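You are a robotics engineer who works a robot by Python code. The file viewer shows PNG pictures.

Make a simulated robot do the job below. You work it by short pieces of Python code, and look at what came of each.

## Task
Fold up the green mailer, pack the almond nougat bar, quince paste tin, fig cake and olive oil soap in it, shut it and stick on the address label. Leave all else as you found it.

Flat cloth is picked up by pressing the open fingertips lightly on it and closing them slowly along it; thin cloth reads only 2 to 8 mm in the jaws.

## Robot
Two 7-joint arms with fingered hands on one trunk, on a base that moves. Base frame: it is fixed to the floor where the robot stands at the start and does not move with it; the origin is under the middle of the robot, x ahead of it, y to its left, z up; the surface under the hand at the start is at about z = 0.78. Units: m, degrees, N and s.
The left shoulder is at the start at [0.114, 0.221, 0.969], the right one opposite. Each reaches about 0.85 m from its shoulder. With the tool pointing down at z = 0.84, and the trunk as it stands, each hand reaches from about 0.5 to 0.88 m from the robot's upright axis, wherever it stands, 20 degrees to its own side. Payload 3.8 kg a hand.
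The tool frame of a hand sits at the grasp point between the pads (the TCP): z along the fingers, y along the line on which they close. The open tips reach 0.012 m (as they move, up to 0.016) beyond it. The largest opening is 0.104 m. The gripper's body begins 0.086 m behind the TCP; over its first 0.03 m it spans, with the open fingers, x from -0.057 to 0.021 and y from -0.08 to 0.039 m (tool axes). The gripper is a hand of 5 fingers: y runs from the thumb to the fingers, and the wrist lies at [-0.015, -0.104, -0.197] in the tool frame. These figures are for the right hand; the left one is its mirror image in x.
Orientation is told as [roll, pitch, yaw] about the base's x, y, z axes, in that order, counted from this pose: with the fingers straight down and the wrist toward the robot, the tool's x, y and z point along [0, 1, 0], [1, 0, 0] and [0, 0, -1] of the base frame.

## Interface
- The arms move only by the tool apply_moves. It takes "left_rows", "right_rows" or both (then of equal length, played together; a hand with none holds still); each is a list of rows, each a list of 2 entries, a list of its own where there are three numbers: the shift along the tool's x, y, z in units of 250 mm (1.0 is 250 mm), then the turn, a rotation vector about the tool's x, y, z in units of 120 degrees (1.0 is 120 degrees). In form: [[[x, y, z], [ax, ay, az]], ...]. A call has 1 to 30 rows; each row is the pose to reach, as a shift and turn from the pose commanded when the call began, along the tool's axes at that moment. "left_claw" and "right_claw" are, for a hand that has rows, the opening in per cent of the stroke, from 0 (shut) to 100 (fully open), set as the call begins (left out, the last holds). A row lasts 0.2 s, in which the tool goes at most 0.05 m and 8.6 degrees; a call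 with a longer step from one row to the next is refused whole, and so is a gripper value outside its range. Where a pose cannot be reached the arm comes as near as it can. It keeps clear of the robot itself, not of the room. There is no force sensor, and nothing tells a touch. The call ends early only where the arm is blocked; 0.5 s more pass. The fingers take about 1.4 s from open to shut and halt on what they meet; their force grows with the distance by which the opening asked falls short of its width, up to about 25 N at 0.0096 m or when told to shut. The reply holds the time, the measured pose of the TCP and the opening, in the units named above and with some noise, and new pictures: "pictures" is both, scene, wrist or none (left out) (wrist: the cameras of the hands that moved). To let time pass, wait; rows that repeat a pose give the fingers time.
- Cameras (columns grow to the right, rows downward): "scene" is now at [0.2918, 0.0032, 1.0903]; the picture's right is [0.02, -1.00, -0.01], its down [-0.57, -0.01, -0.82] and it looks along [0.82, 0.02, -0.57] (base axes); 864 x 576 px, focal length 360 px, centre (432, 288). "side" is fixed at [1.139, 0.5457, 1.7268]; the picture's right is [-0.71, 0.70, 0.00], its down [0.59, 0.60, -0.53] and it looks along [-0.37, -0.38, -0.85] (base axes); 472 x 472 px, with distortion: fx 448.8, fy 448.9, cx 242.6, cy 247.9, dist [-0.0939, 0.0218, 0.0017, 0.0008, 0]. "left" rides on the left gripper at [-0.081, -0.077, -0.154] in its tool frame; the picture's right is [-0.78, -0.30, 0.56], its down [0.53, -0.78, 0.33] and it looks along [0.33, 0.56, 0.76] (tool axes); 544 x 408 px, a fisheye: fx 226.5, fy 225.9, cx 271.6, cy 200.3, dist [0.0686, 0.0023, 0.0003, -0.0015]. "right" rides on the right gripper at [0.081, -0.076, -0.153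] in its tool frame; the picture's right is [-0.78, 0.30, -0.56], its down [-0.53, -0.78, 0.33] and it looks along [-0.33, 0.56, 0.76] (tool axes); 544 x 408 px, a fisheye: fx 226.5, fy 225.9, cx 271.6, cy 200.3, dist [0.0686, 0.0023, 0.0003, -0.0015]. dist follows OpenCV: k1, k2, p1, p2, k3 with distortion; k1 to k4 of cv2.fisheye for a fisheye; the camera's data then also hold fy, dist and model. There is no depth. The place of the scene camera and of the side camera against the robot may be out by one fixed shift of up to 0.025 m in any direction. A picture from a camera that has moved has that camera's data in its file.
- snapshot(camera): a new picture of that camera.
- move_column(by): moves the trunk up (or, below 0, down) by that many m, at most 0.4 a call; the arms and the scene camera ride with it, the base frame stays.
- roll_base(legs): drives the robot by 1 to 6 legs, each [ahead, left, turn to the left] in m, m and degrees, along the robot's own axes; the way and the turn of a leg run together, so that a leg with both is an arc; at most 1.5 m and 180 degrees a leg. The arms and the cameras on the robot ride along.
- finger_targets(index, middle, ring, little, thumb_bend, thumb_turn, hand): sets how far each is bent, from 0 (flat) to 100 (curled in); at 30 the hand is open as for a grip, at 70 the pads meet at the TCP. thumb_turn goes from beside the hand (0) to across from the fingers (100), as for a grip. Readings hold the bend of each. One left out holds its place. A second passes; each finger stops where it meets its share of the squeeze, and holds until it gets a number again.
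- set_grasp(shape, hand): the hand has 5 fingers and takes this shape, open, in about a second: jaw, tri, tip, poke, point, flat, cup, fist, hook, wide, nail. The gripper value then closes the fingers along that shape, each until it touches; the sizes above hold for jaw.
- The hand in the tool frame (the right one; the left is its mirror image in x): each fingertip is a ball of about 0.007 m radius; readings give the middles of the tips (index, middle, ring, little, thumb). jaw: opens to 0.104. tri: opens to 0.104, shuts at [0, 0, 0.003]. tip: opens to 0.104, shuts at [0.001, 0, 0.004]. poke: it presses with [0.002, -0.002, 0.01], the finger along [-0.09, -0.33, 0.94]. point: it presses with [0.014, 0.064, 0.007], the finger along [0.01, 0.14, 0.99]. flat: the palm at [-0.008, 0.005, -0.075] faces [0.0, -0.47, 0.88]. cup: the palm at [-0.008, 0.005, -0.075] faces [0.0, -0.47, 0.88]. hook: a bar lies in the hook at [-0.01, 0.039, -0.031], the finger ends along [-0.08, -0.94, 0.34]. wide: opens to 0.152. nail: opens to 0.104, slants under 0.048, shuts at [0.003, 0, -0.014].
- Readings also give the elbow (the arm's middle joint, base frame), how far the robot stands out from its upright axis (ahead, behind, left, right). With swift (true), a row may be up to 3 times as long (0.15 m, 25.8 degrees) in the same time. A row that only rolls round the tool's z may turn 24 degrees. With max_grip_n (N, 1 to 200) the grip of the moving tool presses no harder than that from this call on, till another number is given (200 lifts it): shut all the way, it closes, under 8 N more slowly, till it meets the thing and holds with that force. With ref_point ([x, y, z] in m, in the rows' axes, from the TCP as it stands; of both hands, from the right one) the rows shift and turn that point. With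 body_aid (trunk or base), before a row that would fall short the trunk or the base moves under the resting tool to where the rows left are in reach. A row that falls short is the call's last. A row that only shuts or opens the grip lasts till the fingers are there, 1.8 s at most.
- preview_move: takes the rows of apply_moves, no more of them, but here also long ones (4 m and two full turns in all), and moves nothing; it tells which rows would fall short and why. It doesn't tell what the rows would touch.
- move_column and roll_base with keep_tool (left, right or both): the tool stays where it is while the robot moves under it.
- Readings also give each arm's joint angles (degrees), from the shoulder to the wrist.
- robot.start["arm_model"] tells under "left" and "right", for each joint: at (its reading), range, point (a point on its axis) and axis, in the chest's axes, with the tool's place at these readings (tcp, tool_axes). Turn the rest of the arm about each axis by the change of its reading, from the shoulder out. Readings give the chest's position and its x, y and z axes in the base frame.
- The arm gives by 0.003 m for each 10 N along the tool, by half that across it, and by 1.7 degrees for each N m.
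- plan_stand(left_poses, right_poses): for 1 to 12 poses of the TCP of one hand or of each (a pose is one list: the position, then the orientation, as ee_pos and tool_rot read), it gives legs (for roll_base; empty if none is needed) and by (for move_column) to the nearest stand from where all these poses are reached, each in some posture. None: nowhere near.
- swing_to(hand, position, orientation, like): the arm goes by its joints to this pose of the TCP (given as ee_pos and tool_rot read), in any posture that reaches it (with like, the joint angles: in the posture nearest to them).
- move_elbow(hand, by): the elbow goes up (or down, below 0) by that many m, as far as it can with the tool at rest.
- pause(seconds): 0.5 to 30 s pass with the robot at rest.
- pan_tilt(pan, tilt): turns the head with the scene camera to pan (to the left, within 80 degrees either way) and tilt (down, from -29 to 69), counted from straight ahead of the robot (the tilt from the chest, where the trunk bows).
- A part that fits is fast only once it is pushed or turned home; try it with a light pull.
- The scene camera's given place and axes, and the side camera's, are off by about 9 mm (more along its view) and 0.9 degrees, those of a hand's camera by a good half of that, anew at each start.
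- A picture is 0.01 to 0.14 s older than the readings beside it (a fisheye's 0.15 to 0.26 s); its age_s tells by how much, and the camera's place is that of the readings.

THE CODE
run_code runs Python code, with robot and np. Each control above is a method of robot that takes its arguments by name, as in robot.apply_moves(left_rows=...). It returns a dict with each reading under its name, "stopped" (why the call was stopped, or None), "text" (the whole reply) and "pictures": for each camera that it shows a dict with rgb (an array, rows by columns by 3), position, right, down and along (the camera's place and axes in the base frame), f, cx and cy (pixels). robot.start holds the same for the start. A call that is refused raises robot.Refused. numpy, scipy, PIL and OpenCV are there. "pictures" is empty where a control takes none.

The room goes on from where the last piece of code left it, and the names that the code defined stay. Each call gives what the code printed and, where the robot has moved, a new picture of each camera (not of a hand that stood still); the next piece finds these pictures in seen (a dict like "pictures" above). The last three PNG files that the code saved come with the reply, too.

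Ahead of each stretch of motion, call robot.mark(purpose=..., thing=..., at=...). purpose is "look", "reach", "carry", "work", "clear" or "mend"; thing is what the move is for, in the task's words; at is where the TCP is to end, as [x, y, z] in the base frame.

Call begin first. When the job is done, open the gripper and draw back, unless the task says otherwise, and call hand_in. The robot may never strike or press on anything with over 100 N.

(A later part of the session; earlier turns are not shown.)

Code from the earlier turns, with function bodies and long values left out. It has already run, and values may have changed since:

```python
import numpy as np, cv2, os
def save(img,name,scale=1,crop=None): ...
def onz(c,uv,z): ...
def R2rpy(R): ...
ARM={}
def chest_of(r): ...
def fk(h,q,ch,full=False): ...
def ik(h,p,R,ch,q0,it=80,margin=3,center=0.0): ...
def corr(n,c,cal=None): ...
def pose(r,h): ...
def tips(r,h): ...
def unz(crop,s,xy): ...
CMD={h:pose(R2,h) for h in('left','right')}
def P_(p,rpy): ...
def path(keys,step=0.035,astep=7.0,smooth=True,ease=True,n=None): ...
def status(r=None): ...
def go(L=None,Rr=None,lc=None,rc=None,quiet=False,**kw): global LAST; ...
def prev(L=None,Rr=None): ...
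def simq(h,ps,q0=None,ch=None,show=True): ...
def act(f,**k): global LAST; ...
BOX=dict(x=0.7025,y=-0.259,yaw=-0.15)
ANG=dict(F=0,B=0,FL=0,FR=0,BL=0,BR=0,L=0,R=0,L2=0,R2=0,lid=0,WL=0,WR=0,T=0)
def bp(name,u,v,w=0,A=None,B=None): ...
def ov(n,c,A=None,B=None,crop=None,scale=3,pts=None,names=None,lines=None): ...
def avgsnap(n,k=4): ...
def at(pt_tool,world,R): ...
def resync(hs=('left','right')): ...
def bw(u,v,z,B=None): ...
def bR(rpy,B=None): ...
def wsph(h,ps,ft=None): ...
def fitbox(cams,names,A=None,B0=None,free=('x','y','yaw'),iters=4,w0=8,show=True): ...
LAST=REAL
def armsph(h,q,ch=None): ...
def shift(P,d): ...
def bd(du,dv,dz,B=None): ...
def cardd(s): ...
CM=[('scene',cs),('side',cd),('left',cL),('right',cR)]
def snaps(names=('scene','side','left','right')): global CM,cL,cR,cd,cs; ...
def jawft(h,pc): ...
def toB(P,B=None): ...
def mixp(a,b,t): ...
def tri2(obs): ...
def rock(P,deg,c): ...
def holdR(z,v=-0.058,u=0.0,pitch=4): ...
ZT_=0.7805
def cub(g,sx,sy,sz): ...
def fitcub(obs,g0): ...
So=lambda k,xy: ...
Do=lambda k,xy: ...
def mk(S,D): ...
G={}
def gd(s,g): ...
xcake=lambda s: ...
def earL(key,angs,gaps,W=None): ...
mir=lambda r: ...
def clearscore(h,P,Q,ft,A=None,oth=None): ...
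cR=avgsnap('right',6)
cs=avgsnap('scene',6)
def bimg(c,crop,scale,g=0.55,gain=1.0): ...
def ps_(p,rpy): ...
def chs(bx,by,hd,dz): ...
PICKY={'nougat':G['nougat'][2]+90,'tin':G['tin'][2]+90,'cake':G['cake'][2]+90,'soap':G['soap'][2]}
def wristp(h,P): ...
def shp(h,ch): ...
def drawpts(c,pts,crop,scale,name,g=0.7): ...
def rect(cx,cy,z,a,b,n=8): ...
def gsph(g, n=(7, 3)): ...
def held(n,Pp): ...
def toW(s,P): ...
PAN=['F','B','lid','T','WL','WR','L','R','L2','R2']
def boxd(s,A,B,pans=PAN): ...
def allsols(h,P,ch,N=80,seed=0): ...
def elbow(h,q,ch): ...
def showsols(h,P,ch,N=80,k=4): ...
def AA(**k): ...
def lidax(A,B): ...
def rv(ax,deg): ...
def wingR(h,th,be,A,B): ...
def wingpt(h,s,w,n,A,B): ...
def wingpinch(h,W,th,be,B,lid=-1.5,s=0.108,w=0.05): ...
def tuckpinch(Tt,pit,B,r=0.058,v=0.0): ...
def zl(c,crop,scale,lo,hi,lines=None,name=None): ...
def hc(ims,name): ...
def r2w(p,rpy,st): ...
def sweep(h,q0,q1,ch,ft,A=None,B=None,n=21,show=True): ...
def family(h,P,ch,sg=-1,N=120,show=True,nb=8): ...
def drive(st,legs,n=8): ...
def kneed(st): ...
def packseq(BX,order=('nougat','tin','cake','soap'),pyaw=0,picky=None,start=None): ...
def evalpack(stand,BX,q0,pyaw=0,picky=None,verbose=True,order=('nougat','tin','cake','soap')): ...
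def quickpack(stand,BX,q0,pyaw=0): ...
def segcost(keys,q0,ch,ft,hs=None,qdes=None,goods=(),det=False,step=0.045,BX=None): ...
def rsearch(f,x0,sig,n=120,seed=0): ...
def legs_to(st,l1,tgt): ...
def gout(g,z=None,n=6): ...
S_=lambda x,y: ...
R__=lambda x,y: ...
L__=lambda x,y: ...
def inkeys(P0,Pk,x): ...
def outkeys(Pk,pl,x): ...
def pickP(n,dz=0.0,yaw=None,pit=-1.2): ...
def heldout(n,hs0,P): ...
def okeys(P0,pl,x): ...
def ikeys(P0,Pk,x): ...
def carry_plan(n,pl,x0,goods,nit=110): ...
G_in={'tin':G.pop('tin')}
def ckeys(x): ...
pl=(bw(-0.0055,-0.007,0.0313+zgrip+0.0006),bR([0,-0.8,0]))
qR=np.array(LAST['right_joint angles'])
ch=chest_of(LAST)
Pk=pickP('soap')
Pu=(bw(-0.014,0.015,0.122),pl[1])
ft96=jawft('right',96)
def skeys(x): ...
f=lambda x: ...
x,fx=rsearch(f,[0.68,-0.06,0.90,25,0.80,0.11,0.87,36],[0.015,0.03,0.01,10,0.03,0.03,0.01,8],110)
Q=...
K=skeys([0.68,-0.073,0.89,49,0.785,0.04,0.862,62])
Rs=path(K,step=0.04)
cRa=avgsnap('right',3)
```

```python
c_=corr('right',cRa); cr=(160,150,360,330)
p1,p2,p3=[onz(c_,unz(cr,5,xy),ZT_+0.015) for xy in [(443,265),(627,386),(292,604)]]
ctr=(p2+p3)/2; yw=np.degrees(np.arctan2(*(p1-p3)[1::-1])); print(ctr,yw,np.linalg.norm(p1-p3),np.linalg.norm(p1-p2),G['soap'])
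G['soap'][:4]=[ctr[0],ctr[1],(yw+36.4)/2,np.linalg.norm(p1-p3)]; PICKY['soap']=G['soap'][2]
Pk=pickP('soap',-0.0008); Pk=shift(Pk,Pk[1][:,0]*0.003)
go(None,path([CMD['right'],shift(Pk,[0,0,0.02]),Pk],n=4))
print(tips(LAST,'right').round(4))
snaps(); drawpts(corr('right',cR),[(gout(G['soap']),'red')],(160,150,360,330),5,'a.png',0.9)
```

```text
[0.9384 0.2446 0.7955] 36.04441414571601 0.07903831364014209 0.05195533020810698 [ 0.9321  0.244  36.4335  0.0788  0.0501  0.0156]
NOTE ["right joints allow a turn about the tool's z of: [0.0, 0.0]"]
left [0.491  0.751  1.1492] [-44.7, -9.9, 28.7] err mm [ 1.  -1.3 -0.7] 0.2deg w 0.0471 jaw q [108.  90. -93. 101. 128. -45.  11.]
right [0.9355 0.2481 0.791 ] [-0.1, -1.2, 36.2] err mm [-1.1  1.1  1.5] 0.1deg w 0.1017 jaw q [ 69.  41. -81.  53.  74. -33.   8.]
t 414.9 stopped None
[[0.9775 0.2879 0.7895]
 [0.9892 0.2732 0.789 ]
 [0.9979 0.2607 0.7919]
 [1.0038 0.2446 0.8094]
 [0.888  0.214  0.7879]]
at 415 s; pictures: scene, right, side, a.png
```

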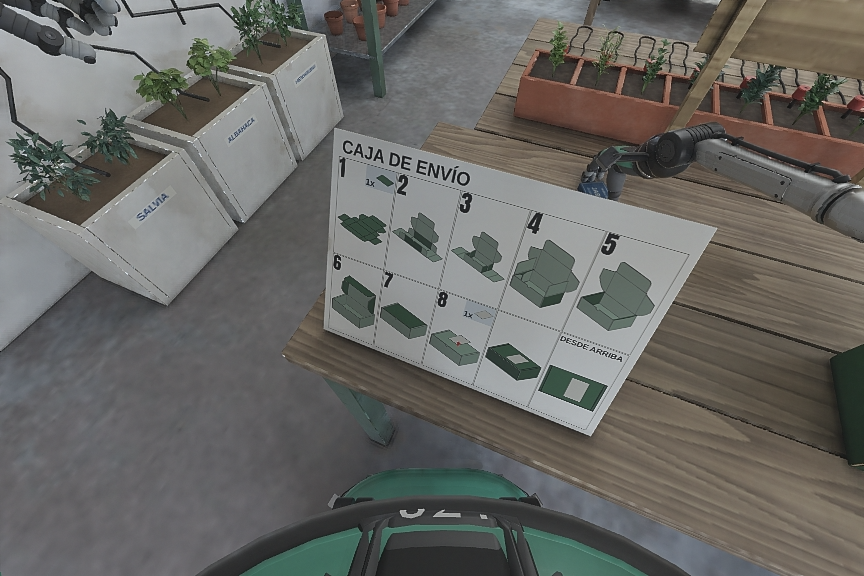

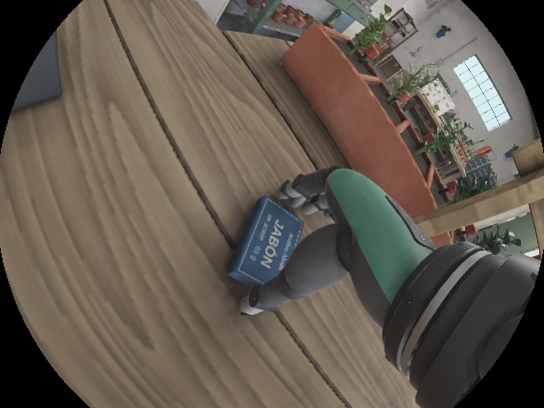

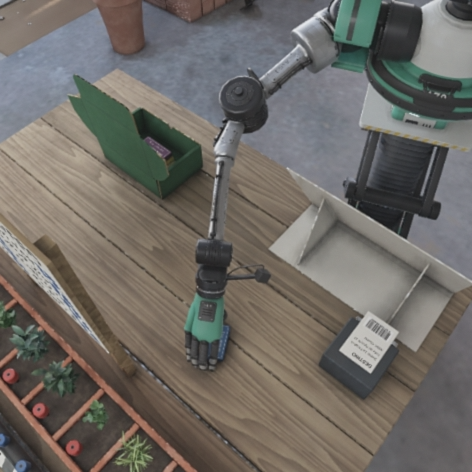

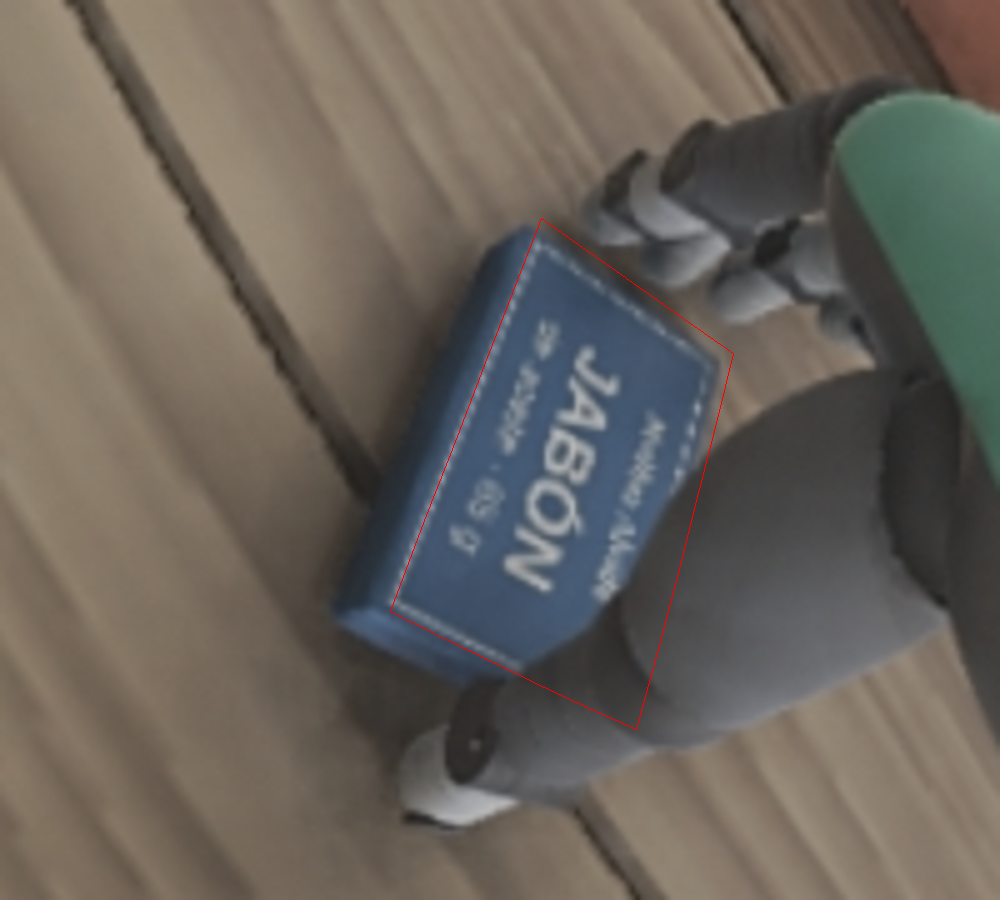

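```python
go(None,[Pk],rc=67)
G['soap'][:2]+=np.array([-0.003,-0.0005])
Pg=pose(LAST,'right'); zgrip=Pg[0][2]-ZT_; hs=held('soap',Pg); HO=(np.array(gout(G['soap']))-Pg[0])@Pg[1]
ftn=np.array(LAST['right_fingertips']); dist=ftn[:2,1].mean()-ftn[4,1]; print(dist,zgrip,ftn.tolist(),LAST['right_bend'])
if 0.086<dist<0.097 and zgrip<0.014:
    hv=shift(Pk,[-0.014,-0.016,0.035])
    robot.mark(purpose='carry',thing='olive oil soap',at=bw(-0.004,0,0.046+zgrip).tolist())
    go(None,path([Pk,shift(Pk,[-0.001,-0.001,0.012]),hv],n=4))
    print(LAST['right_fingertips'])
snaps(); drawpts(corr('right',cR),[(heldout('soap',HO,pose(LAST,'right')),'red')],(160,150,360,330),5,'a.png',0.9)
```

```text
NOTE ["right joints allow a turn about the tool's z of: [0.0, 0.0]"]
left [0.4903 0.7498 1.15  ] [-44.8, -10.0, 28.7] err mm [ 0.3 -2.5  0.1] 0.1deg w 0.0471 jaw q [108.  90. -94. 101. 128. -45.  11.]
right [0.9354 0.2461 0.7911] [-0.2, -1.1, 36.2] err mm [-1.2 -0.9  1.6] 0.2deg w 0.0827 jaw q [ 69.  41. -81.  53.  74. -33.   8.]
t 415.6 stopped None
0.095 0.010600000000000054 [[0.0051, 0.0436, 0.0037], [-0.0108, 0.0452, 0.0032], [-0.0268, 0.0447, 0.0011], [-0.0435, 0.0447, -0.0133], [0.0008, -0.0506, 0.0047]] [41.0, 41.0, 41.0, 43.0, 36.0, 98.0]
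NOTE ["right joints allow a turn about the tool's z of: [100.0, -40.0]"]
left [0.4899 0.7512 1.1497] [-44.9, -9.9, 28.8] err mm [-0.1 -1.1 -0.2] 0.1deg w 0.0471 jaw q [108.  90. -93. 101. 128. -45.  11.]
right [0.9216 0.2298 0.8232] [-0.1, -1.3, 36.3] err mm [-1.  -1.2 -1.3] 0.2deg w 0.0812 jaw q [ 70.  50. -81.  66.  70. -37.  14.]
t 416.9 stopped None
[[0.0066, 0.0412, 0.0044], [-0.0108, 0.0431, 0.0038], [-0.0283, 0.0368, 0.0], [-0.043, 0.0404, -0.0122], [0.0, -0.0465, 0.0048]]
at 417 s; pictures: scene, right, side, a.png
```

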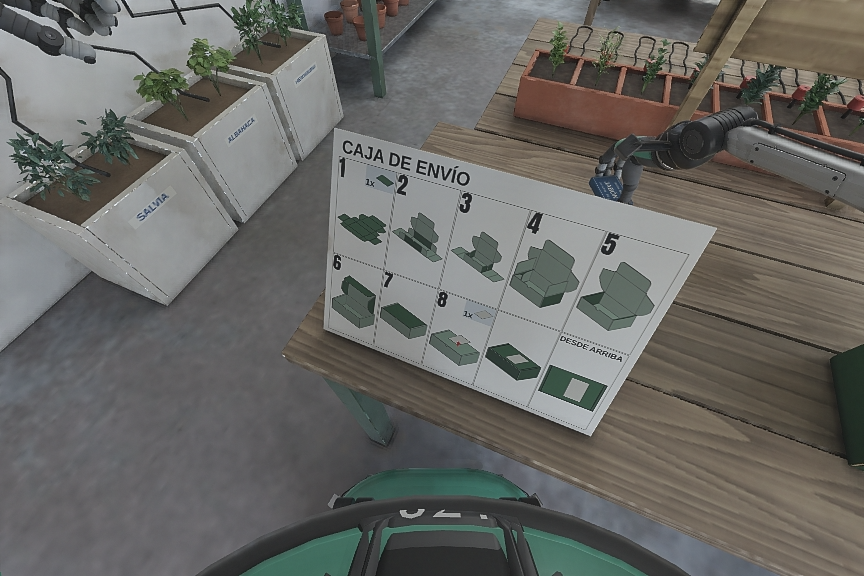

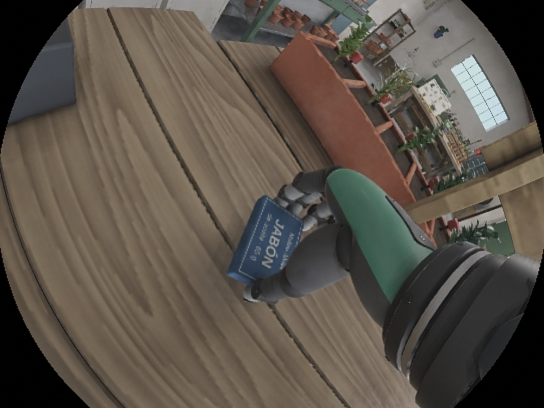

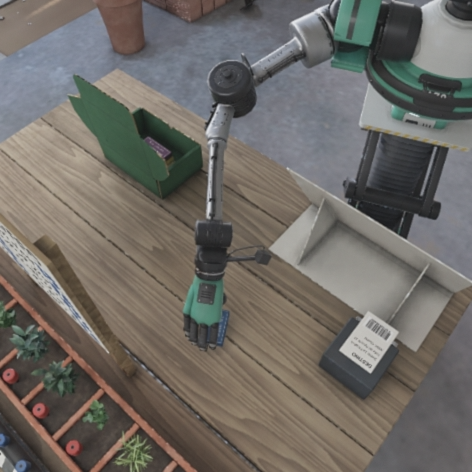

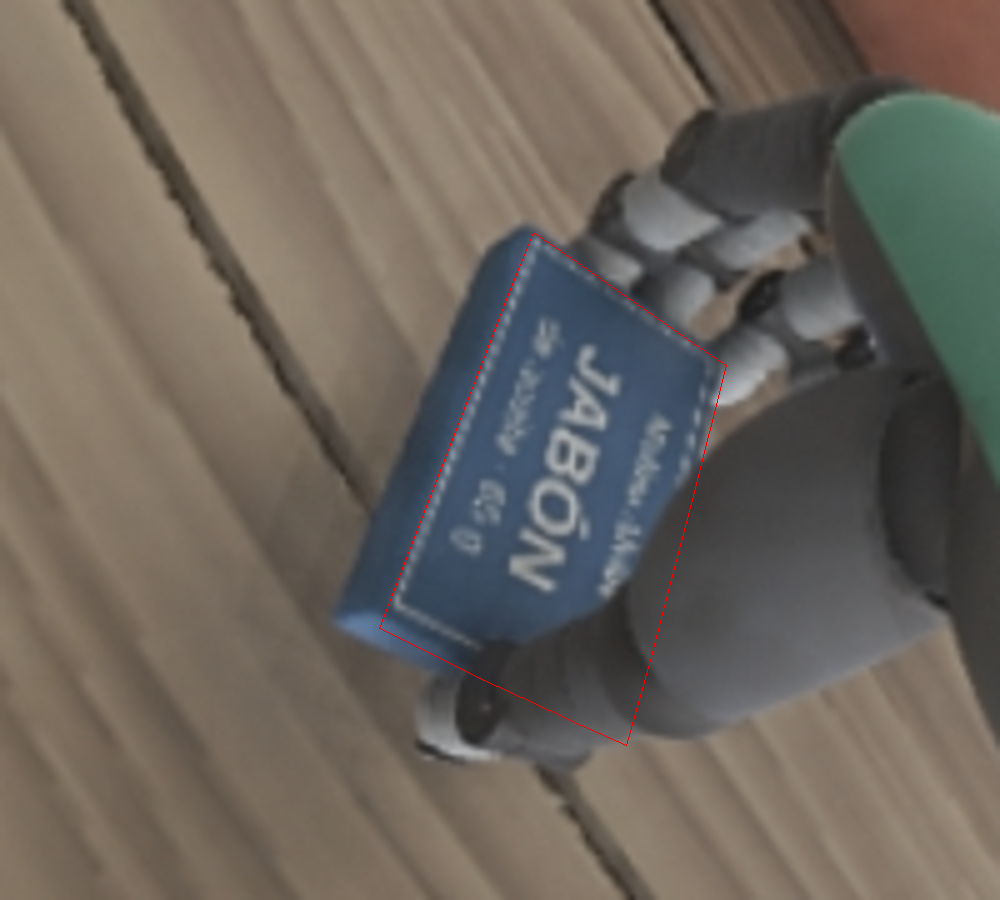

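```python
qR=np.array(LAST['right_joint angles']); ch=chest_of(LAST); ft=np.array(LAST['right_fingertips']); P0=CMD['right']
pl=(bw(-0.004,0.002,0.0457+zgrip+0.0008),bR([0,-1.1,0]))
kf=lambda x:[P0,P_(x[:3],(0,-1,x[3])),P_(x[4:7],(0,-1,x[7])),(bw(-0.012,0.012,0.125),pl[1]),pl]
f=lambda x: segcost(kf(x),qR,ch,ft,hs,None,('disp',))[0]
x,fx=rsearch(f,[0.785,0.05,0.87,45,0.68,-0.073,0.90,35],[0.03,0.03,0.01,8,0.015,0.03,0.008,8],120)
print(x.round(3),fx); K=kf(x); segcost(K,qR,ch,ft,hs,None,('disp',),True,step=0.03)
Rs=path(K[:4],step=0.038)+path(K[3:],n=4); Q=simq('right',Rs); print(len(Rs),Q[::3].round().astype(int)); prev(None,Rs)
print(boxd(wsph('right',pl,jawft('right',88)),ANG,BOX))
```

```text
[ 0.791  0.064  0.871 48.288  0.684 -0.096  0.908 35.886] 5.983389038024047
n26 len 0.65 err 0.000 jm 14 q2max 133 q6min 17 dq 7 tot 381 card 0.062 arm 0.112 box 0.019 lid goods 0.213 [  80  125 -113   95  122  -17  -32] [ 0.33 -0.25  1.23]
right worst 0.0001 0.0 min [  63.   55. -114.   72.   70.  -37.  -32.] max [ 80. 133. -81. 123. 121. -17.  14.] end [  80.  126. -114.   95.  121.  -17.  -32.]
22 [[  69   55  -81   72   70  -37   14]
 [  67   72  -81   90   75  -35   10]
 [  64   92  -81  105   91  -30   -9]
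 [  63  118  -87  122  101  -23  -17]
 [  69  130  -96  119  114  -24  -30]
 [  70  133  -99  110  117  -22  -27]
 [  72  132 -103  102  119  -21  -27]
 [  80  126 -114   95  121  -17  -32]]
every row is in reach
right fingertips at the last pose, as now bent (base frame): [[0.736, -0.276, 0.836], [0.738, -0.292, 0.836], [0.734, -0.31, 0.84], [0.738, -0.325, 0.852], [0.648, -0.29, 0.833]]
(np.float64(0.015391572336509908), 'lid')
at 417 s; pictures: scene, side
```

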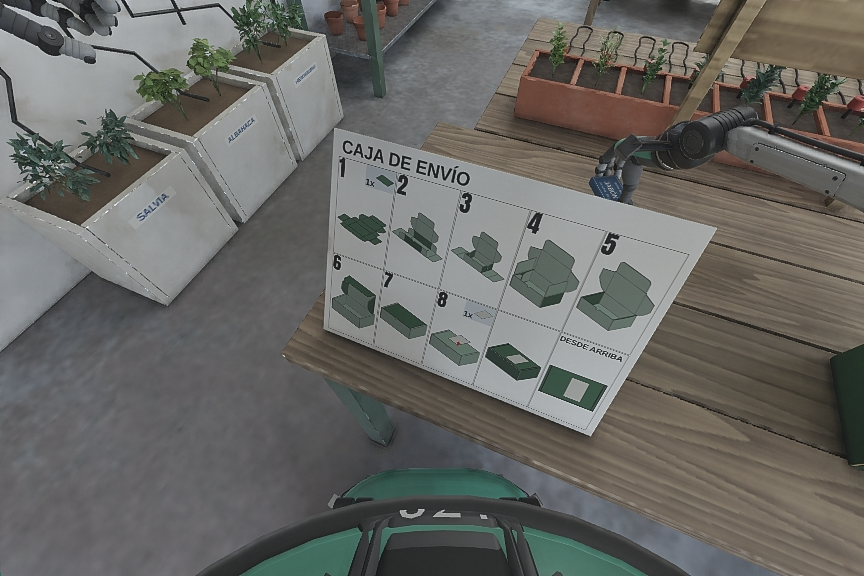

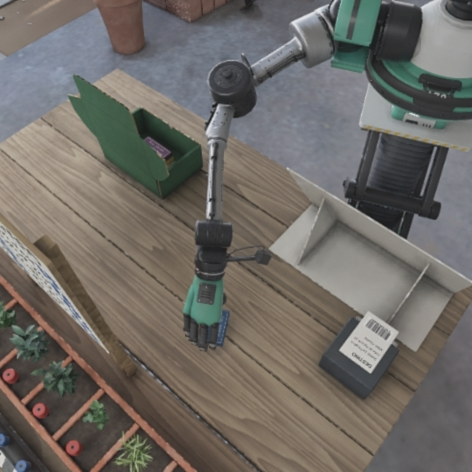

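```python
go(None,Rs)
print(toB(pose(LAST,'right')[0]).round(4),LAST['right_fingertips'])
snaps(); save(cR['rgb'],'a.png',3,(100,100,400,380))
```

```text
NOTE ["right joints allow a turn about the tool's z of: [0.0, -130.0]"]
left [0.4901 0.7509 1.1498] [-44.9, -9.9, 28.8] err mm [ 0.1 -1.4 -0.1] 0.1deg w 0.0471 jaw q [108.  89. -94. 101. 128. -45.  11.]
right [ 0.6952 -0.2857  0.8387] [0.0, -1.2, 5.5] err mm [ 1.2 -0.3 -0.4] 0.1deg w 0.0804 jaw q [  82.  126. -114.   95.  119.  -18.  -31.]
t 421.6 stopped None
[-0.0028  0.0016  0.0567] [[0.0066, 0.0412, 0.0044], [-0.0108, 0.0431, 0.0038], [-0.0273, 0.0369, 0.001], [-0.043, 0.0404, -0.0122], [0.0003, -0.0476, 0.0044]]
at 422 s; pictures: scene, right, side, a.png
```

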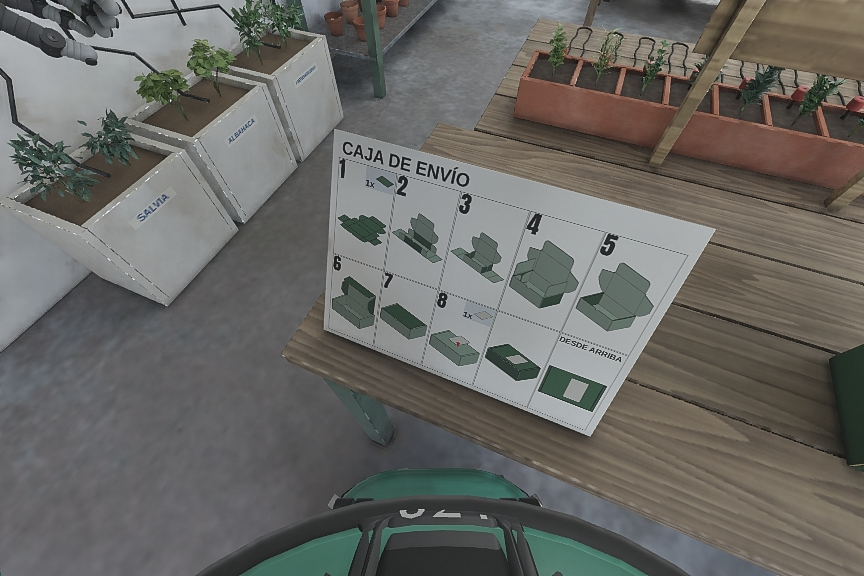

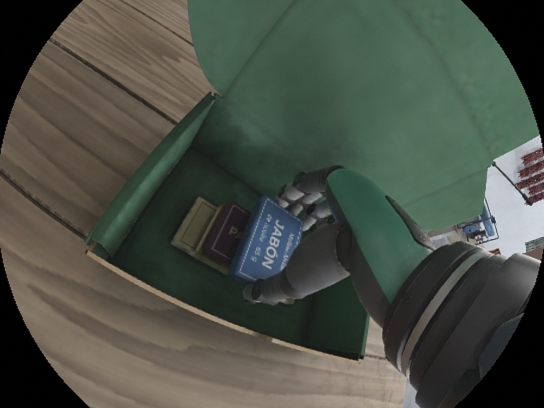

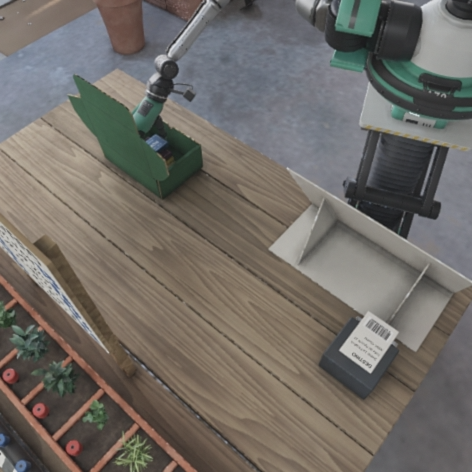

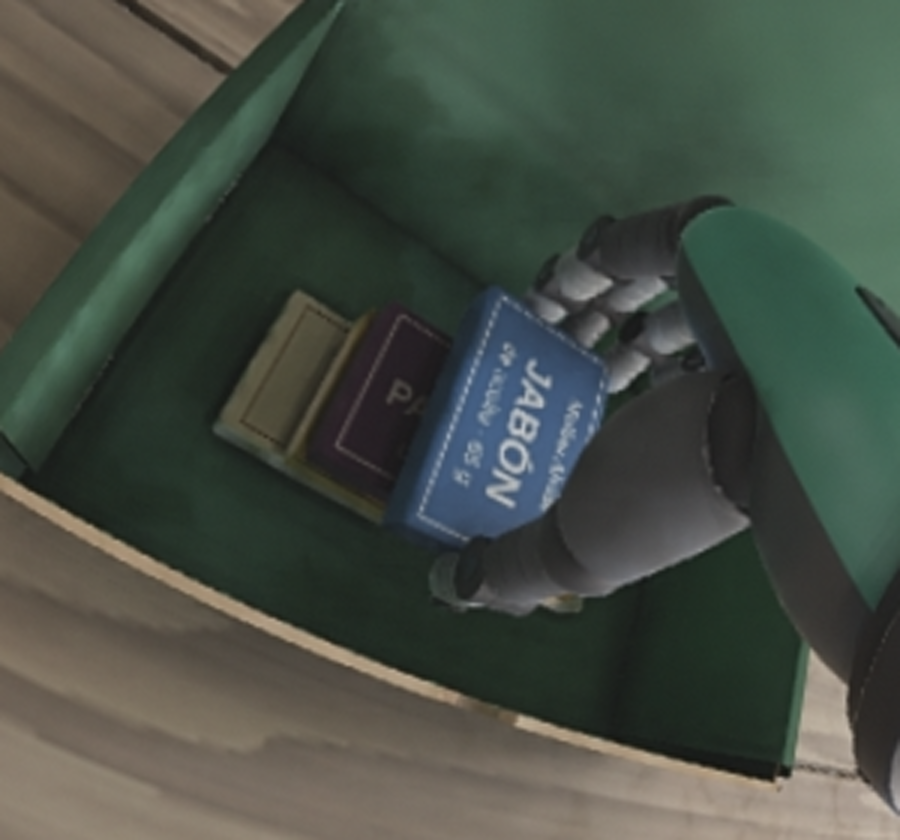

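```python
G_in['soap']=G.pop('soap')
qR=np.array(LAST['right_joint angles']); qL=np.array(LAST['left_joint angles']); ch=chest_of(LAST)
stN=tuple(LAST['robot x, y, heading'])+(0.197,)
def standfor(D,B=None,lat=0.0):
    B=B or BOX; p=bw(-D,lat,0,B); return (p[0],p[1],B['yaw'],0.197)
Phov=(bw(-0.02,0.0,0.17),bR([0,-8,0]))
Q=simq('right',path([pl,(bw(-0.008,0.002,0.11),pl[1]),Phov]),q0=qR,ch=ch); qh=Q[-1]
for D in (0.55,):
    stC=standfor(D); legsC=legs_to(stN,None,stC); print(stC,legsC)
    q=qh.copy()
    for i,st_ in enumerate(drive(stN,legsC,30)):
        c_=chs(*st_); q=ik('right',Phov[0],Phov[1],c_,q)[0]
        if i%3==0:
            s=np.vstack([wsph('left',fk('left',qL,c_),jawft('left',45)),armsph('left',qL,c_)])
            print(np.round(st_[:3],2),q.round().astype(int),elbow('right',q,c_).round(2),'knee %.3f Lcard %.3f Lbox %.3f Rarm %.3f'%(kneed(st_),cardd(s).min(),boxd(s,ANG,BOX)[0],boxd(armsph('right',q,c_),ANG,BOX)[0]))
```

```text
right worst 0.0000 0.0 min [  76.  128. -109.   97.  118.  -26.  -32.] max [  80.  141. -100.  106.  120.  -20.  -27.] end [  80.  141. -100.  106.  120.  -26.  -32.]
(np.float64(0.15068295762454464), np.float64(-0.33940845005365655), 5.468299386796898, 0.197) [[-0.2052, -0.5211, -23.031700613203103]]
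[ 0.19  0.22 28.5 ] [ 80 141 -99 106 120 -26 -31] [ 0.25 -0.24  1.25] knee 0.037 Lcard 0.217 Lbox 0.846 Rarm 0.222
[ 0.2   0.16 26.2 ] [ 65 139 -94 118 113 -14 -15] [ 0.27 -0.29  1.3 ] knee 0.040 Lcard 0.160 Lbox 0.799 Rarm 0.222
[ 0.2   0.1  23.89] [ 27 140 -75 127 113   9   3] [ 0.35 -0.31  1.39] knee 0.045 Lcard 0.112 Lbox 0.745 Rarm 0.222
[ 0.2   0.05 21.59] [  8 144 -58 135 137  20  -7] [ 0.39 -0.32  1.42] knee 0.052 Lcard 0.090 Lbox 0.675 Rarm 0.222
[ 0.2  -0.01 19.29] [  1 144 -44 139 161  24 -24] [ 0.4  -0.37  1.42] knee 0.062 Lcard 0.089 Lbox 0.606 Rarm 0.223
[ 0.2  -0.06 16.98] [ -7 144 -32 139 161  29 -20] [ 0.42 -0.42  1.42] knee 0.075 Lcard 0.089 Lbox 0.536 Rarm 0.228
[ 0.19 -0.12 14.68] [-15 144 -21 138 161  31 -17] [ 0.43 -0.47  1.41] knee 0.090 Lcard 0.090 Lbox 0.467 Rarm 0.224
[ 0.19 -0.18 12.38] [-23 144  -9 134 161  31 -15] [ 0.44 -0.53  1.39] knee 0.107 Lcard 0.090 Lbox 0.400 Rarm 0.216
[ 0.18 -0.23 10.07] [-32 144   2 129 161  30 -15] [ 0.44 -0.58  1.37] knee 0.127 Lcard 0.089 Lbox 0.336 Rarm 0.207
[ 0.17 -0.29  7.77] [-42 144  14 122 161  29 -16] [ 0.45 -0.64  1.34] knee 0.149 Lcard 0.088 Lbox 0.279 Rarm 0.198
[ 0.15 -0.34  5.47] [-56 144  28 116 161  31 -22] [ 0.45 -0.69  1.3 ] knee 0.174 Lcard 0.112 Lbox 0.230 Rarm 0.187
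at 422 s; pictures: none, as the robot has not moved
```

```python
def tuckpinch(Tt,pit,B,r=0.058,v=0.0,lid=None,yaw=0):
    A=AA(T=Tt) if lid is None else AA(T=Tt,lid=lid); R=bR([0,-pit,yaw],B); return at(np.array([0,0,0.003]),bp('T',0.3135+r,v,-0.0015,A,B),R)
def wingpush(h,W,th,be,B,lid,ftk,s=0.11,w=0.048,Rw=None,gap=0.0):
    A=AA(WL=W,WR=W,lid=lid); R=wingR(h,th,be,AA(lid=ANG['lid']),B) if Rw is None else Rw
    return at(ftk[0],wingpt(h,s,w,-(0.003+0.0065+gap),A,B),R)
def report(h,Pp,q0,ch,ft,As=None,B=None,tag='',pans=PAN,oth=None):
    B=B or BOX; Q=simq(h,Pp,q0=q0,ch=ch,show=False); rg=ARM[h]['rng']; D=np.abs(np.diff(np.vstack([q0,Q]),axis=0))
    err=max(np.linalg.norm(fk(h,qq,ch)[0]-P[0]) for qq,P in zip(Q,Pp)); mg=np.minimum(Q-rg[:,0],rg[:,1]-Q).min(0)
    db=(9,None); dc=9
    for i,(qq,P) in enumerate(zip(Q,Pp)):
        s=np.vstack([wsph(h,P,ft(i) if callable(ft) else ft),armsph(h,qq,ch)]); d=boxd(s,As[i] if As else ANG,B,pans); db=min(db,d); dc=min(dc,cardd(s).min())
    print('%-10s %s n%2d err %.3f jm %3.0f(j%d) q6min %2.0f dq %2.0f box %.3f %s card %.2f'%(tag,h[0],len(Pp),err,mg.min(),mg.argmin()+1,np.abs(Q[:,5]).min(),D.max(),db[0],db[1],dc),Q[-1].round().astype(int),elbow(h,Q[-1],ch).round(2))
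    return Q
def closing(D,q0R,q0L,B=None,vt=-0.02):
    B=B or BOX; c_=chs(*standfor(D,B)); f0=jawft('right',0); f35=jawft('right',35)
    Pt=tuckpinch(0,22,B,v=vt); Pa=shift(Pt,[0,0,0.05])
    q=ik('right',Pa[0],Pa[1],c_,q0R)[0]; print(q.round())
    q=report('right',path([Pa,Pt],n=3),q,c_,f35,tag='tuck in')[-1]
    Ts=np.linspace(0,95,11)[1:]; q=report('right',[tuckpinch(t,22+43*t/95,B,v=vt) for t in Ts],q,c_,f0,[AA(T=t) for t in Ts],tag='tuck fold',pans=['lid','WL','WR','F','L','R'])[-1]
    Pe=tuckpinch(95,65,B,v=vt); Pb=shift(Pe,bd(-0.05,-0.02,0.04)); A1=AA(T=62)
    out={}
    for h in ('right','left'):
        Pw=wingpinch(h,0,5,45,B); Pwa=shift(Pw,-0.055*Pw[1][:,2]); sg=-1 if h=='right' else 1
        if h=='right': K=[Pe,Pb,(bw(0.0,-0.16,0.28),mixp(Pb,Pwa,0.6)[1]),Pwa]
        else: q=np.array(q0L); K=[fk('left',q,c_),Pwa]
        Pp=path(K); q=report(h,Pp[2:],q,c_,jawft(h,35),[A1]*len(Pp),tag='to wing')[-1]
        q=report(h,path([Pwa,Pw],n=3),q,c_,jawft(h,35),[A1]*3,tag='wing in')[-1]
        Ws=np.linspace(0,73,9)[1:]; th=lambda W: np.interp(W,[0,35,73],[5,33,45])
        q=report(h,[wingpinch(h,W,th(W),45,B) for W in Ws],q,c_,jawft(h,0),[AA(T=62,WL=W,WR=W) for W in Ws],tag='wing fold',pans=['lid','T','F','L','R','B'])[-1]
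        fo=jawft(h,65); st=[(73,45,-1),(85,38,0),(98,30,2),(98,24,12),(98,18,24),(98,14,37),(98,12,50)]
        q=report(h,[wingpush(h,W,t,45,B,l,fo) for W,t,l in st],q,c_,fo,[AA(T=62,WL=W,WR=W,lid=l) for W,t,l in st],tag='push',pans=['lid','T','F','L','R','B','L2','R2'])[-1]
        out[h]=q
    return out
for D in (0.55,0.50):
    print('D',D); o=closing(D,np.array([70,15,-60,80,30,-70,60.]),qL)
```

```text
D 0.55
[ 82.  19. -61.  88.  25. -81.  55.]
tuck in    r n 3 err 0.000 jm  35(j6) q6min 77 dq  2 box 0.012 T card 0.38 [ 77  20 -64  89  21 -77  59] [ 0.48 -0.61  1.12]
tuck fold  r n10 err 0.000 jm  34(j4) q6min 75 dq  8 box 0.046 lid card 0.36 [ 58  30 -83 105 -47 -75  97] [ 0.43 -0.66  1.04]
to wing    r n14 err 0.000 jm  12(j4) q6min 39 dq 16 box 0.023 T card 0.40 [ 73  52 -66  77  97 -46  36] [ 0.42 -0.75  1.14]
wing in    r n 3 err 0.000 jm  66(j4) q6min 40 dq  2 box 0.013 WR card 0.60 [ 71  49 -68  78  92 -40  40] [ 0.42 -0.74  1.12]
wing fold  r n 8 err 0.000 jm  34(j4) q6min 37 dq 21 box 0.033 lid card 0.54 [ 70  49 -74 110  28 -69 127] [ 0.42 -0.74  1.12]
push       r n 7 err 0.000 jm  22(j4) q6min 32 dq  8 box 0.016 R card 0.51 [ 61  68 -80 121  34 -32 104] [ 0.35 -0.8   1.13]
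to wing    l n 6 err 0.000 jm  41(j5) q6min 33 dq 11 box 0.030 WL card 0.10 [  98   54 -102   77  120  -33   29] [0.34 0.12 1.2 ]
wing in    l n 3 err 0.000 jm  41(j3) q6min 26 dq  2 box 0.013 WL card 0.11 [  96   50 -106   78  117  -26   34] [0.35 0.11 1.19]
wing fold  l n 8 err 0.000 jm  17(j3) q6min 17 dq 41 box 0.033 lid card 0.13 [ 107   47 -117  110   37  -57  148] [0.36 0.1  1.23]
push       l n 7 err 0.000 jm  20(j7) q6min 25 dq  9 box 0.016 L card 0.21 [ 101   64 -125  121   20  -25  133] [0.29 0.15 1.2 ]
D 0.5
[ 79.  23. -61. 100.  24. -88.  59.]
tuck in    r n 3 err 0.000 jm  28(j6) q6min 84 dq  2 box 0.012 T card 0.38 [ 74  24 -64 102  20 -84  62] [ 0.53 -0.62  1.11]
tuck fold  r n10 err 0.000 jm  24(j4) q6min 83 dq  8 box 0.046 lid card 0.36 [ 58  33 -88 114 -48 -83  95] [ 0.48 -0.66  1.04]
to wing    r n14 err 0.000 jm   3(j4) q6min 37 dq 15 box 0.023 T card 0.40 [ 72  62 -68  92  95 -42  43] [ 0.43 -0.78  1.15]
wing in    r n 3 err 0.000 jm  51(j4) q6min 37 dq  3 box 0.013 WR card 0.60 [ 70  58 -71  93  88 -37  49] [ 0.44 -0.77  1.13]
wing fold  r n 8 err 0.000 jm  23(j4) q6min 36 dq 21 box 0.033 lid card 0.54 [ 67  55 -73 121  26 -73 131] [ 0.45 -0.76  1.12]
push       r n 7 err 0.000 jm  12(j4) q6min 34 dq  9 box 0.016 R card 0.51 [ 56  74 -80 131  25 -34 112] [ 0.37 -0.81  1.14]
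to wing    l n 5 err 0.000 jm  43(j3) q6min 31 dq 11 box 0.030 WL card 0.10 [ 100   63 -104   92  111  -31   38] [0.35 0.15 1.21]
wing in    l n 3 err 0.000 jm  38(j3) q6min 23 dq  3 box 0.013 WL card 0.11 [  98   58 -109   93  105  -23   46] [0.37 0.14 1.2 ]
wing fold  l n 8 err 0.000 jm  23(j4) q6min 20 dq 32 box 0.033 lid card 0.13 [ 100   54 -109  121   32  -65  147] [0.38 0.13 1.21]
push       l n 7 err 0.000 jm  13(j4) q6min 30 dq  9 box 0.016 L card 0.21 [  92   72 -118  130   16  -30  129] [0.3  0.17 1.18]
at 422 s; pictures: none, as the robot has not moved
```

```python
Phov=(bw(-0.03,-0.005,0.15),bR([0,-4,0]))
Rs=path([pl,(bw(-0.007,0.002,0.105),pl[1]),Phov],n=5)
robot.mark(purpose='clear',thing='olive oil soap',at=Phov[0].tolist())
go(None,[pl,pl],rc=88,quiet=True)
go(None,Rs,quiet=True)
snaps(); save(cR['rgb'],'a.png',3,(100,100,400,380))
stC=standfor(0.56); legsC=legs_to(stN,None,stC); print(legsC)
qR=np.array(LAST['right_joint angles'])
print([round(boxd(np.vstack([wsph('right',fk('right',qR,chs(*s_))),armsph('right',qR,chs(*s_))]),ANG,BOX)[0],3) for s_ in drive(stN,legsC,30)[:10]], min(kneed(s_) for s_ in drive(stN,legsC,30)))
robot.mark(purpose='reach',thing='green mailer: lid',at=[0.78,-0.30,1.13])
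act(robot.roll_base,legs=legsC)
resync(); status(); print(LAST['robot x, y, heading'],LAST['chest position'],LAST['stopped'])
```

```text
NOTE ["right joints allow a turn about the tool's z of: [0.0, -130.0]"]
NOTE ["right joints allow a turn about the tool's z of: [10.0, -160.0]"]
[[-0.2151, -0.5191, -23.031700613203103]]
[np.float64(0.052), np.float64(0.052), np.float64(0.054), np.float64(0.057), np.float64(0.059), np.float64(0.059), np.float64(0.063), np.float64(0.075), np.float64(0.091), np.float64(0.11)] 0.03737161348095408
left cmd [0.6211 0.0498 1.1499] [-44.86  -9.95   6.35] fit 0.0010 n 35 meas [0.6216, 0.0489, 1.15] [-45.0, -9.9, 6.2]
right cmd [ 0.3861 -0.9867  0.9325] [ -0.1   -3.98 -16.93] fit 0.0011 n 35 meas [0.3866, -0.9855, 0.9325] [-0.2, -4.0, -16.9]
left [0.6216 0.0489 1.15  ] [-45.0, -9.9, 6.2] err mm [ 0.5 -0.9  0.1] 0.2deg w 0.0471 jaw q [108.  89. -94. 101. 128. -45.  11.]
right [ 0.3866 -0.9855  0.9325] [-0.2, -4.0, -16.9] err mm [ 0.5  1.2 -0. ] 0.1deg w 0.0934 jaw q [  79.  140. -101.  104.  119.  -28.  -31.]
t 429.0 stopped None
[0.1424, -0.333, 6.2] [0.1411, -0.3335, 1.2034] None
at 429 s; pictures: scene, right, left, side, a.png
```

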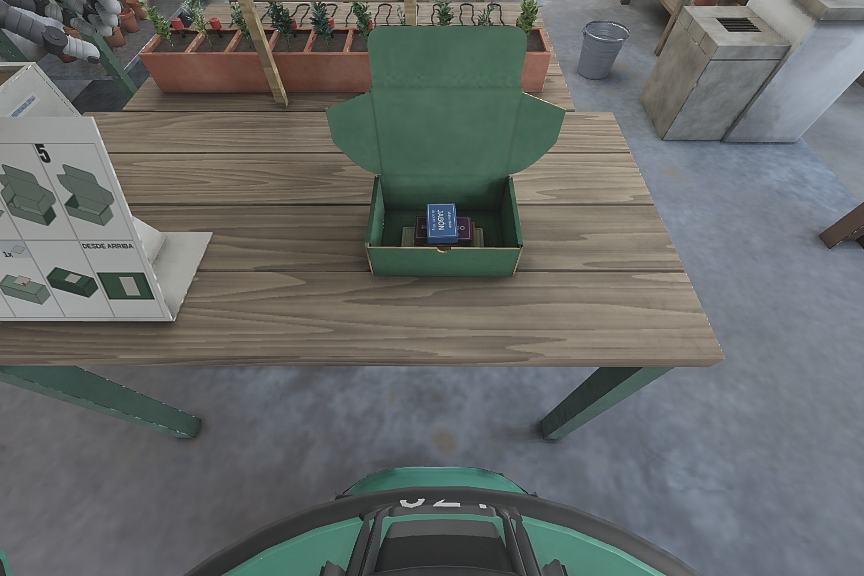

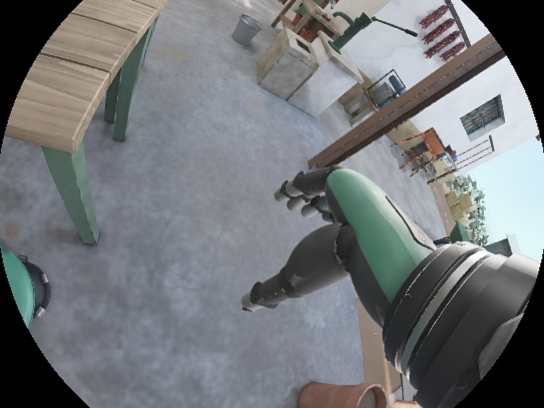

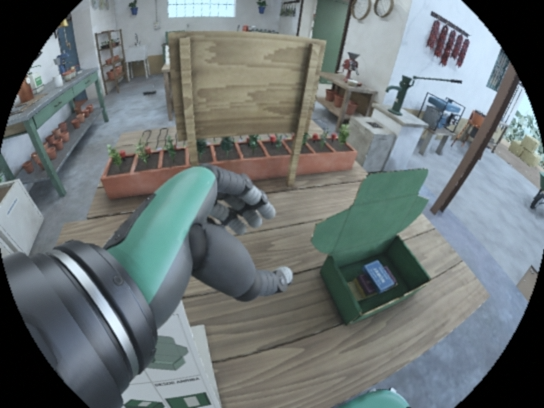

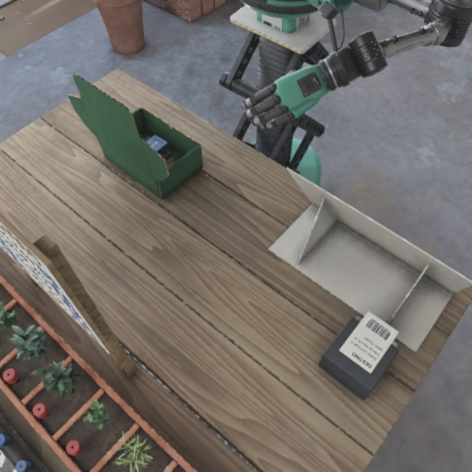

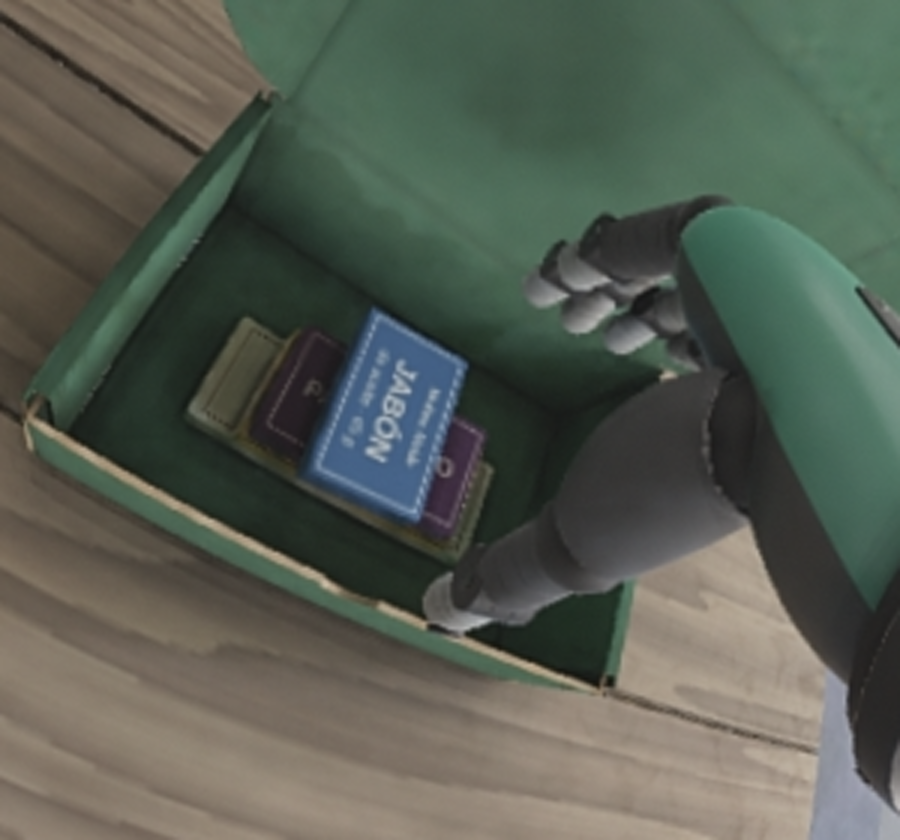

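```python
ROB=(0.1424,-0.333); snaps(); CM3=[c for c in CM if c[0]!='right']
r=fitbox(CM3,['F','lid','T','WL','WR'],A=ANG,B0=BOX,free=('x','y','yaw','F','B','lid','T','WL','WR'))
def sv(im,name):
    try: im.save(name)
    except Exception: save(im,name)
BOX.update(r[1]); ANG.update({k:r[0][k] for k in ('B','lid','T','WL','WR')})
sv(ov('scene',cs,ANG,BOX,crop=(310,10,590,290),scale=3.4),'a.png')
ch=chest_of(LAST); qR=np.array(LAST['right_joint angles']); qL=np.array(LAST['left_joint angles'])
Pt=tuckpinch(ANG['T'],22,BOX,v=-0.02); Pa=shift(Pt,[0,0,0.05])
for nm,Ps in [('above',shift(Pt,bd(-0.03,-0.03,0.075))),('right',shift(Pt,bd(-0.06,-0.10,0.07)))]:
    qT=ik('right',Ps[0],Ps[1],ch,np.array([70,15,-55,88,25,-81,55.]))[0]; print(nm,Ps[0].round(3),qT.round())
    o=sweep('right',qR,qT,ch,jawft('right',88),n=25); print(min(x[1] for x in o))
```

```text
{'x': 0.6985, 'y': -0.2869, 'yaw': 5.4458, 'F': 89.2008, 'B': 86.0883, 'lid': -0.5793, 'T': 1.4895, 'WL': 0.4748, 'WR': 0.687} n 400 med 0.62
scene crop (310, 10, 590, 290) scale 3.4
above [ 0.773 -0.33   1.151] [ 77.  24. -52.  98.  24. -87.  50.]
    [ 0.387 -0.986  0.934] box 0.553 F card 0.837 tab 0.297 body 0.359
    [ 0.509 -0.912  0.929] box 0.481 F card 0.836 tab 0.212 body 0.356
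    [ 0.612 -0.82   0.936] box 0.354 WR card 0.830 tab 0.156 body 0.344
    [ 0.698 -0.709  0.96 ] box 0.216 WR card 0.749 tab 0.164 body 0.327
    [ 0.759 -0.582  1.006] box 0.091 WR card 0.625 tab 0.215 body 0.310
    [ 0.785 -0.449  1.072] box 0.042 T card 0.514 tab 0.272 body 0.286
    [ 0.773 -0.33   1.151] box 0.068 T card 0.445 tab 0.285 body 0.233
(np.float64(0.02867656138894721), 'T')
right [ 0.75  -0.403  1.146] [ 71.  37. -46. 110.  30. -87.  49.]
    [ 0.387 -0.986  0.934] box 0.553 F card 0.837 tab 0.297 body 0.359
    [ 0.5   -0.908  0.935] box 0.485 F card 0.837 tab 0.213 body 0.348
    [ 0.591 -0.818  0.944] box 0.362 WR card 0.832 tab 0.162 body 0.330
    [ 0.665 -0.717  0.967] box 0.235 WR card 0.762 tab 0.170 body 0.306
    [ 0.72  -0.607  1.009] box 0.122 WR card 0.654 tab 0.217 body 0.284
    [ 0.748 -0.497  1.071] box 0.084 T card 0.561 tab 0.271 body 0.265
    [ 0.75  -0.403  1.146] box 0.065 T card 0.508 tab 0.277 body 0.221
(np.float64(0.05296794515881147), 'T')
at 429 s; pictures: a.png
```

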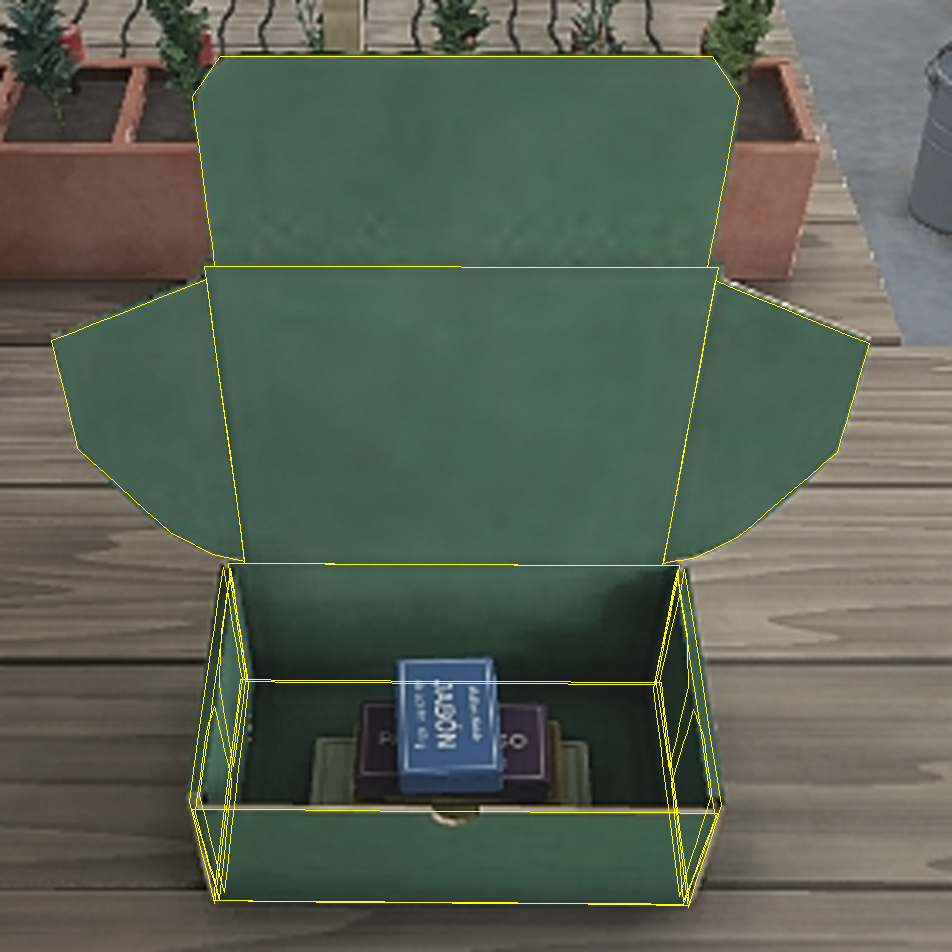

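```python
vt=-0.025
Pt=tuckpinch(ANG['T'],22,BOX,v=vt); Ps=shift(Pt,bd(-0.05,-0.09,0.075))
qT=ik('right',Ps[0],Ps[1],ch,np.array([70,30,-50,105,28,-85,50.]))[0]; print(qT.round())
o=sweep('right',qR,qT,ch,jawft('right',88),n=25,show=False); print(min(x[1] for x in o))
robot.mark(purpose='reach',thing='green mailer: tuck flap',at=Pt[0].tolist())
act(robot.swing_to,hand='right',position=Ps[0].tolist(),orientation=R2rpy(Ps[1]).tolist(),like=qT.tolist())
resync(); status()
Rs=path([CMD['right'],shift(Pt,bd(-0.008,-0.015,0.05)),Pt],n=7)
report('right',Rs,np.array(LAST['right_joint angles']),chest_of(LAST),jawft('right',45))
go(None,Rs,rc=45)
snaps(); sv(ov('right',cR,ANG,BOX,crop=(140,100,400,360),scale=3.6),'a.png')
print(toB(tips(LAST,'right')).round(4), toB(bp('T',0.3135+0.058,vt,0,ANG,BOX)))
```

```text
[ 72.  35. -46. 107.  29. -87.  48.]
(np.float64(0.05328943175152813), 'T')
left cmd [0.6211 0.0498 1.1499] [-44.86  -9.95   6.35] fit 0.0010 n 35 meas [0.6221, 0.0484, 1.15] [-44.9, -10.0, 6.3]
right cmd [ 0.759  -0.3971  1.1515] [  0.   -22.02   5.41] fit 0.0017 n 35 meas [0.7594, -0.3949, 1.1516] [-0.2, -22.1, 5.6]
left [0.6221 0.0484 1.15  ] [-44.9, -10.0, 6.3] err mm [ 1.  -1.4  0.1] 0.1deg w 0.0471 jaw q [108.  89. -94. 101. 128. -45.  11.]
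right [ 0.7594 -0.3949  1.1516] [-0.2, -22.1, 5.6] err mm [0.4 2.2 0.1] 0.2deg w 0.0933 jaw q [ 87.  43. -65. 107.  39. -80.  58.]
t 432.6 stopped None
           r n 7 err 0.000 jm  35(j6) q6min 74 dq  4 box 0.016 T card 0.39 [ 84  26 -73  90  27 -74  64] [ 0.48 -0.62  1.16]
NOTE ["right joints allow a turn about the tool's z of: [90.0, -120.0]"]
left [0.622  0.0486 1.1503] [-44.9, -10.1, 6.3] err mm [ 0.9 -1.2  0.4] 0.2deg w 0.0471 jaw q [108.  90. -94. 101. 128. -45.  11.]
right [ 0.8003 -0.3011  1.0763] [-0.3, -22.1, 5.7] err mm [-0.1  1.2 -0.2] 0.3deg w 0.0467 jaw q [ 84.  26. -72.  90.  27. -74.  64.]
t 434.4 stopped None
right crop (140, 100, 400, 360) scale 3.6
[[ 0.1284 -0.0172  0.3015]
 [ 0.13   -0.0342  0.3028]
 [ 0.1289 -0.0517  0.3057]
 [ 0.1266 -0.0666  0.3182]
 [ 0.072  -0.0243  0.2806]] [ 0.0996 -0.025   0.2918]
at 434 s; pictures: scene, right, side, a.png
```

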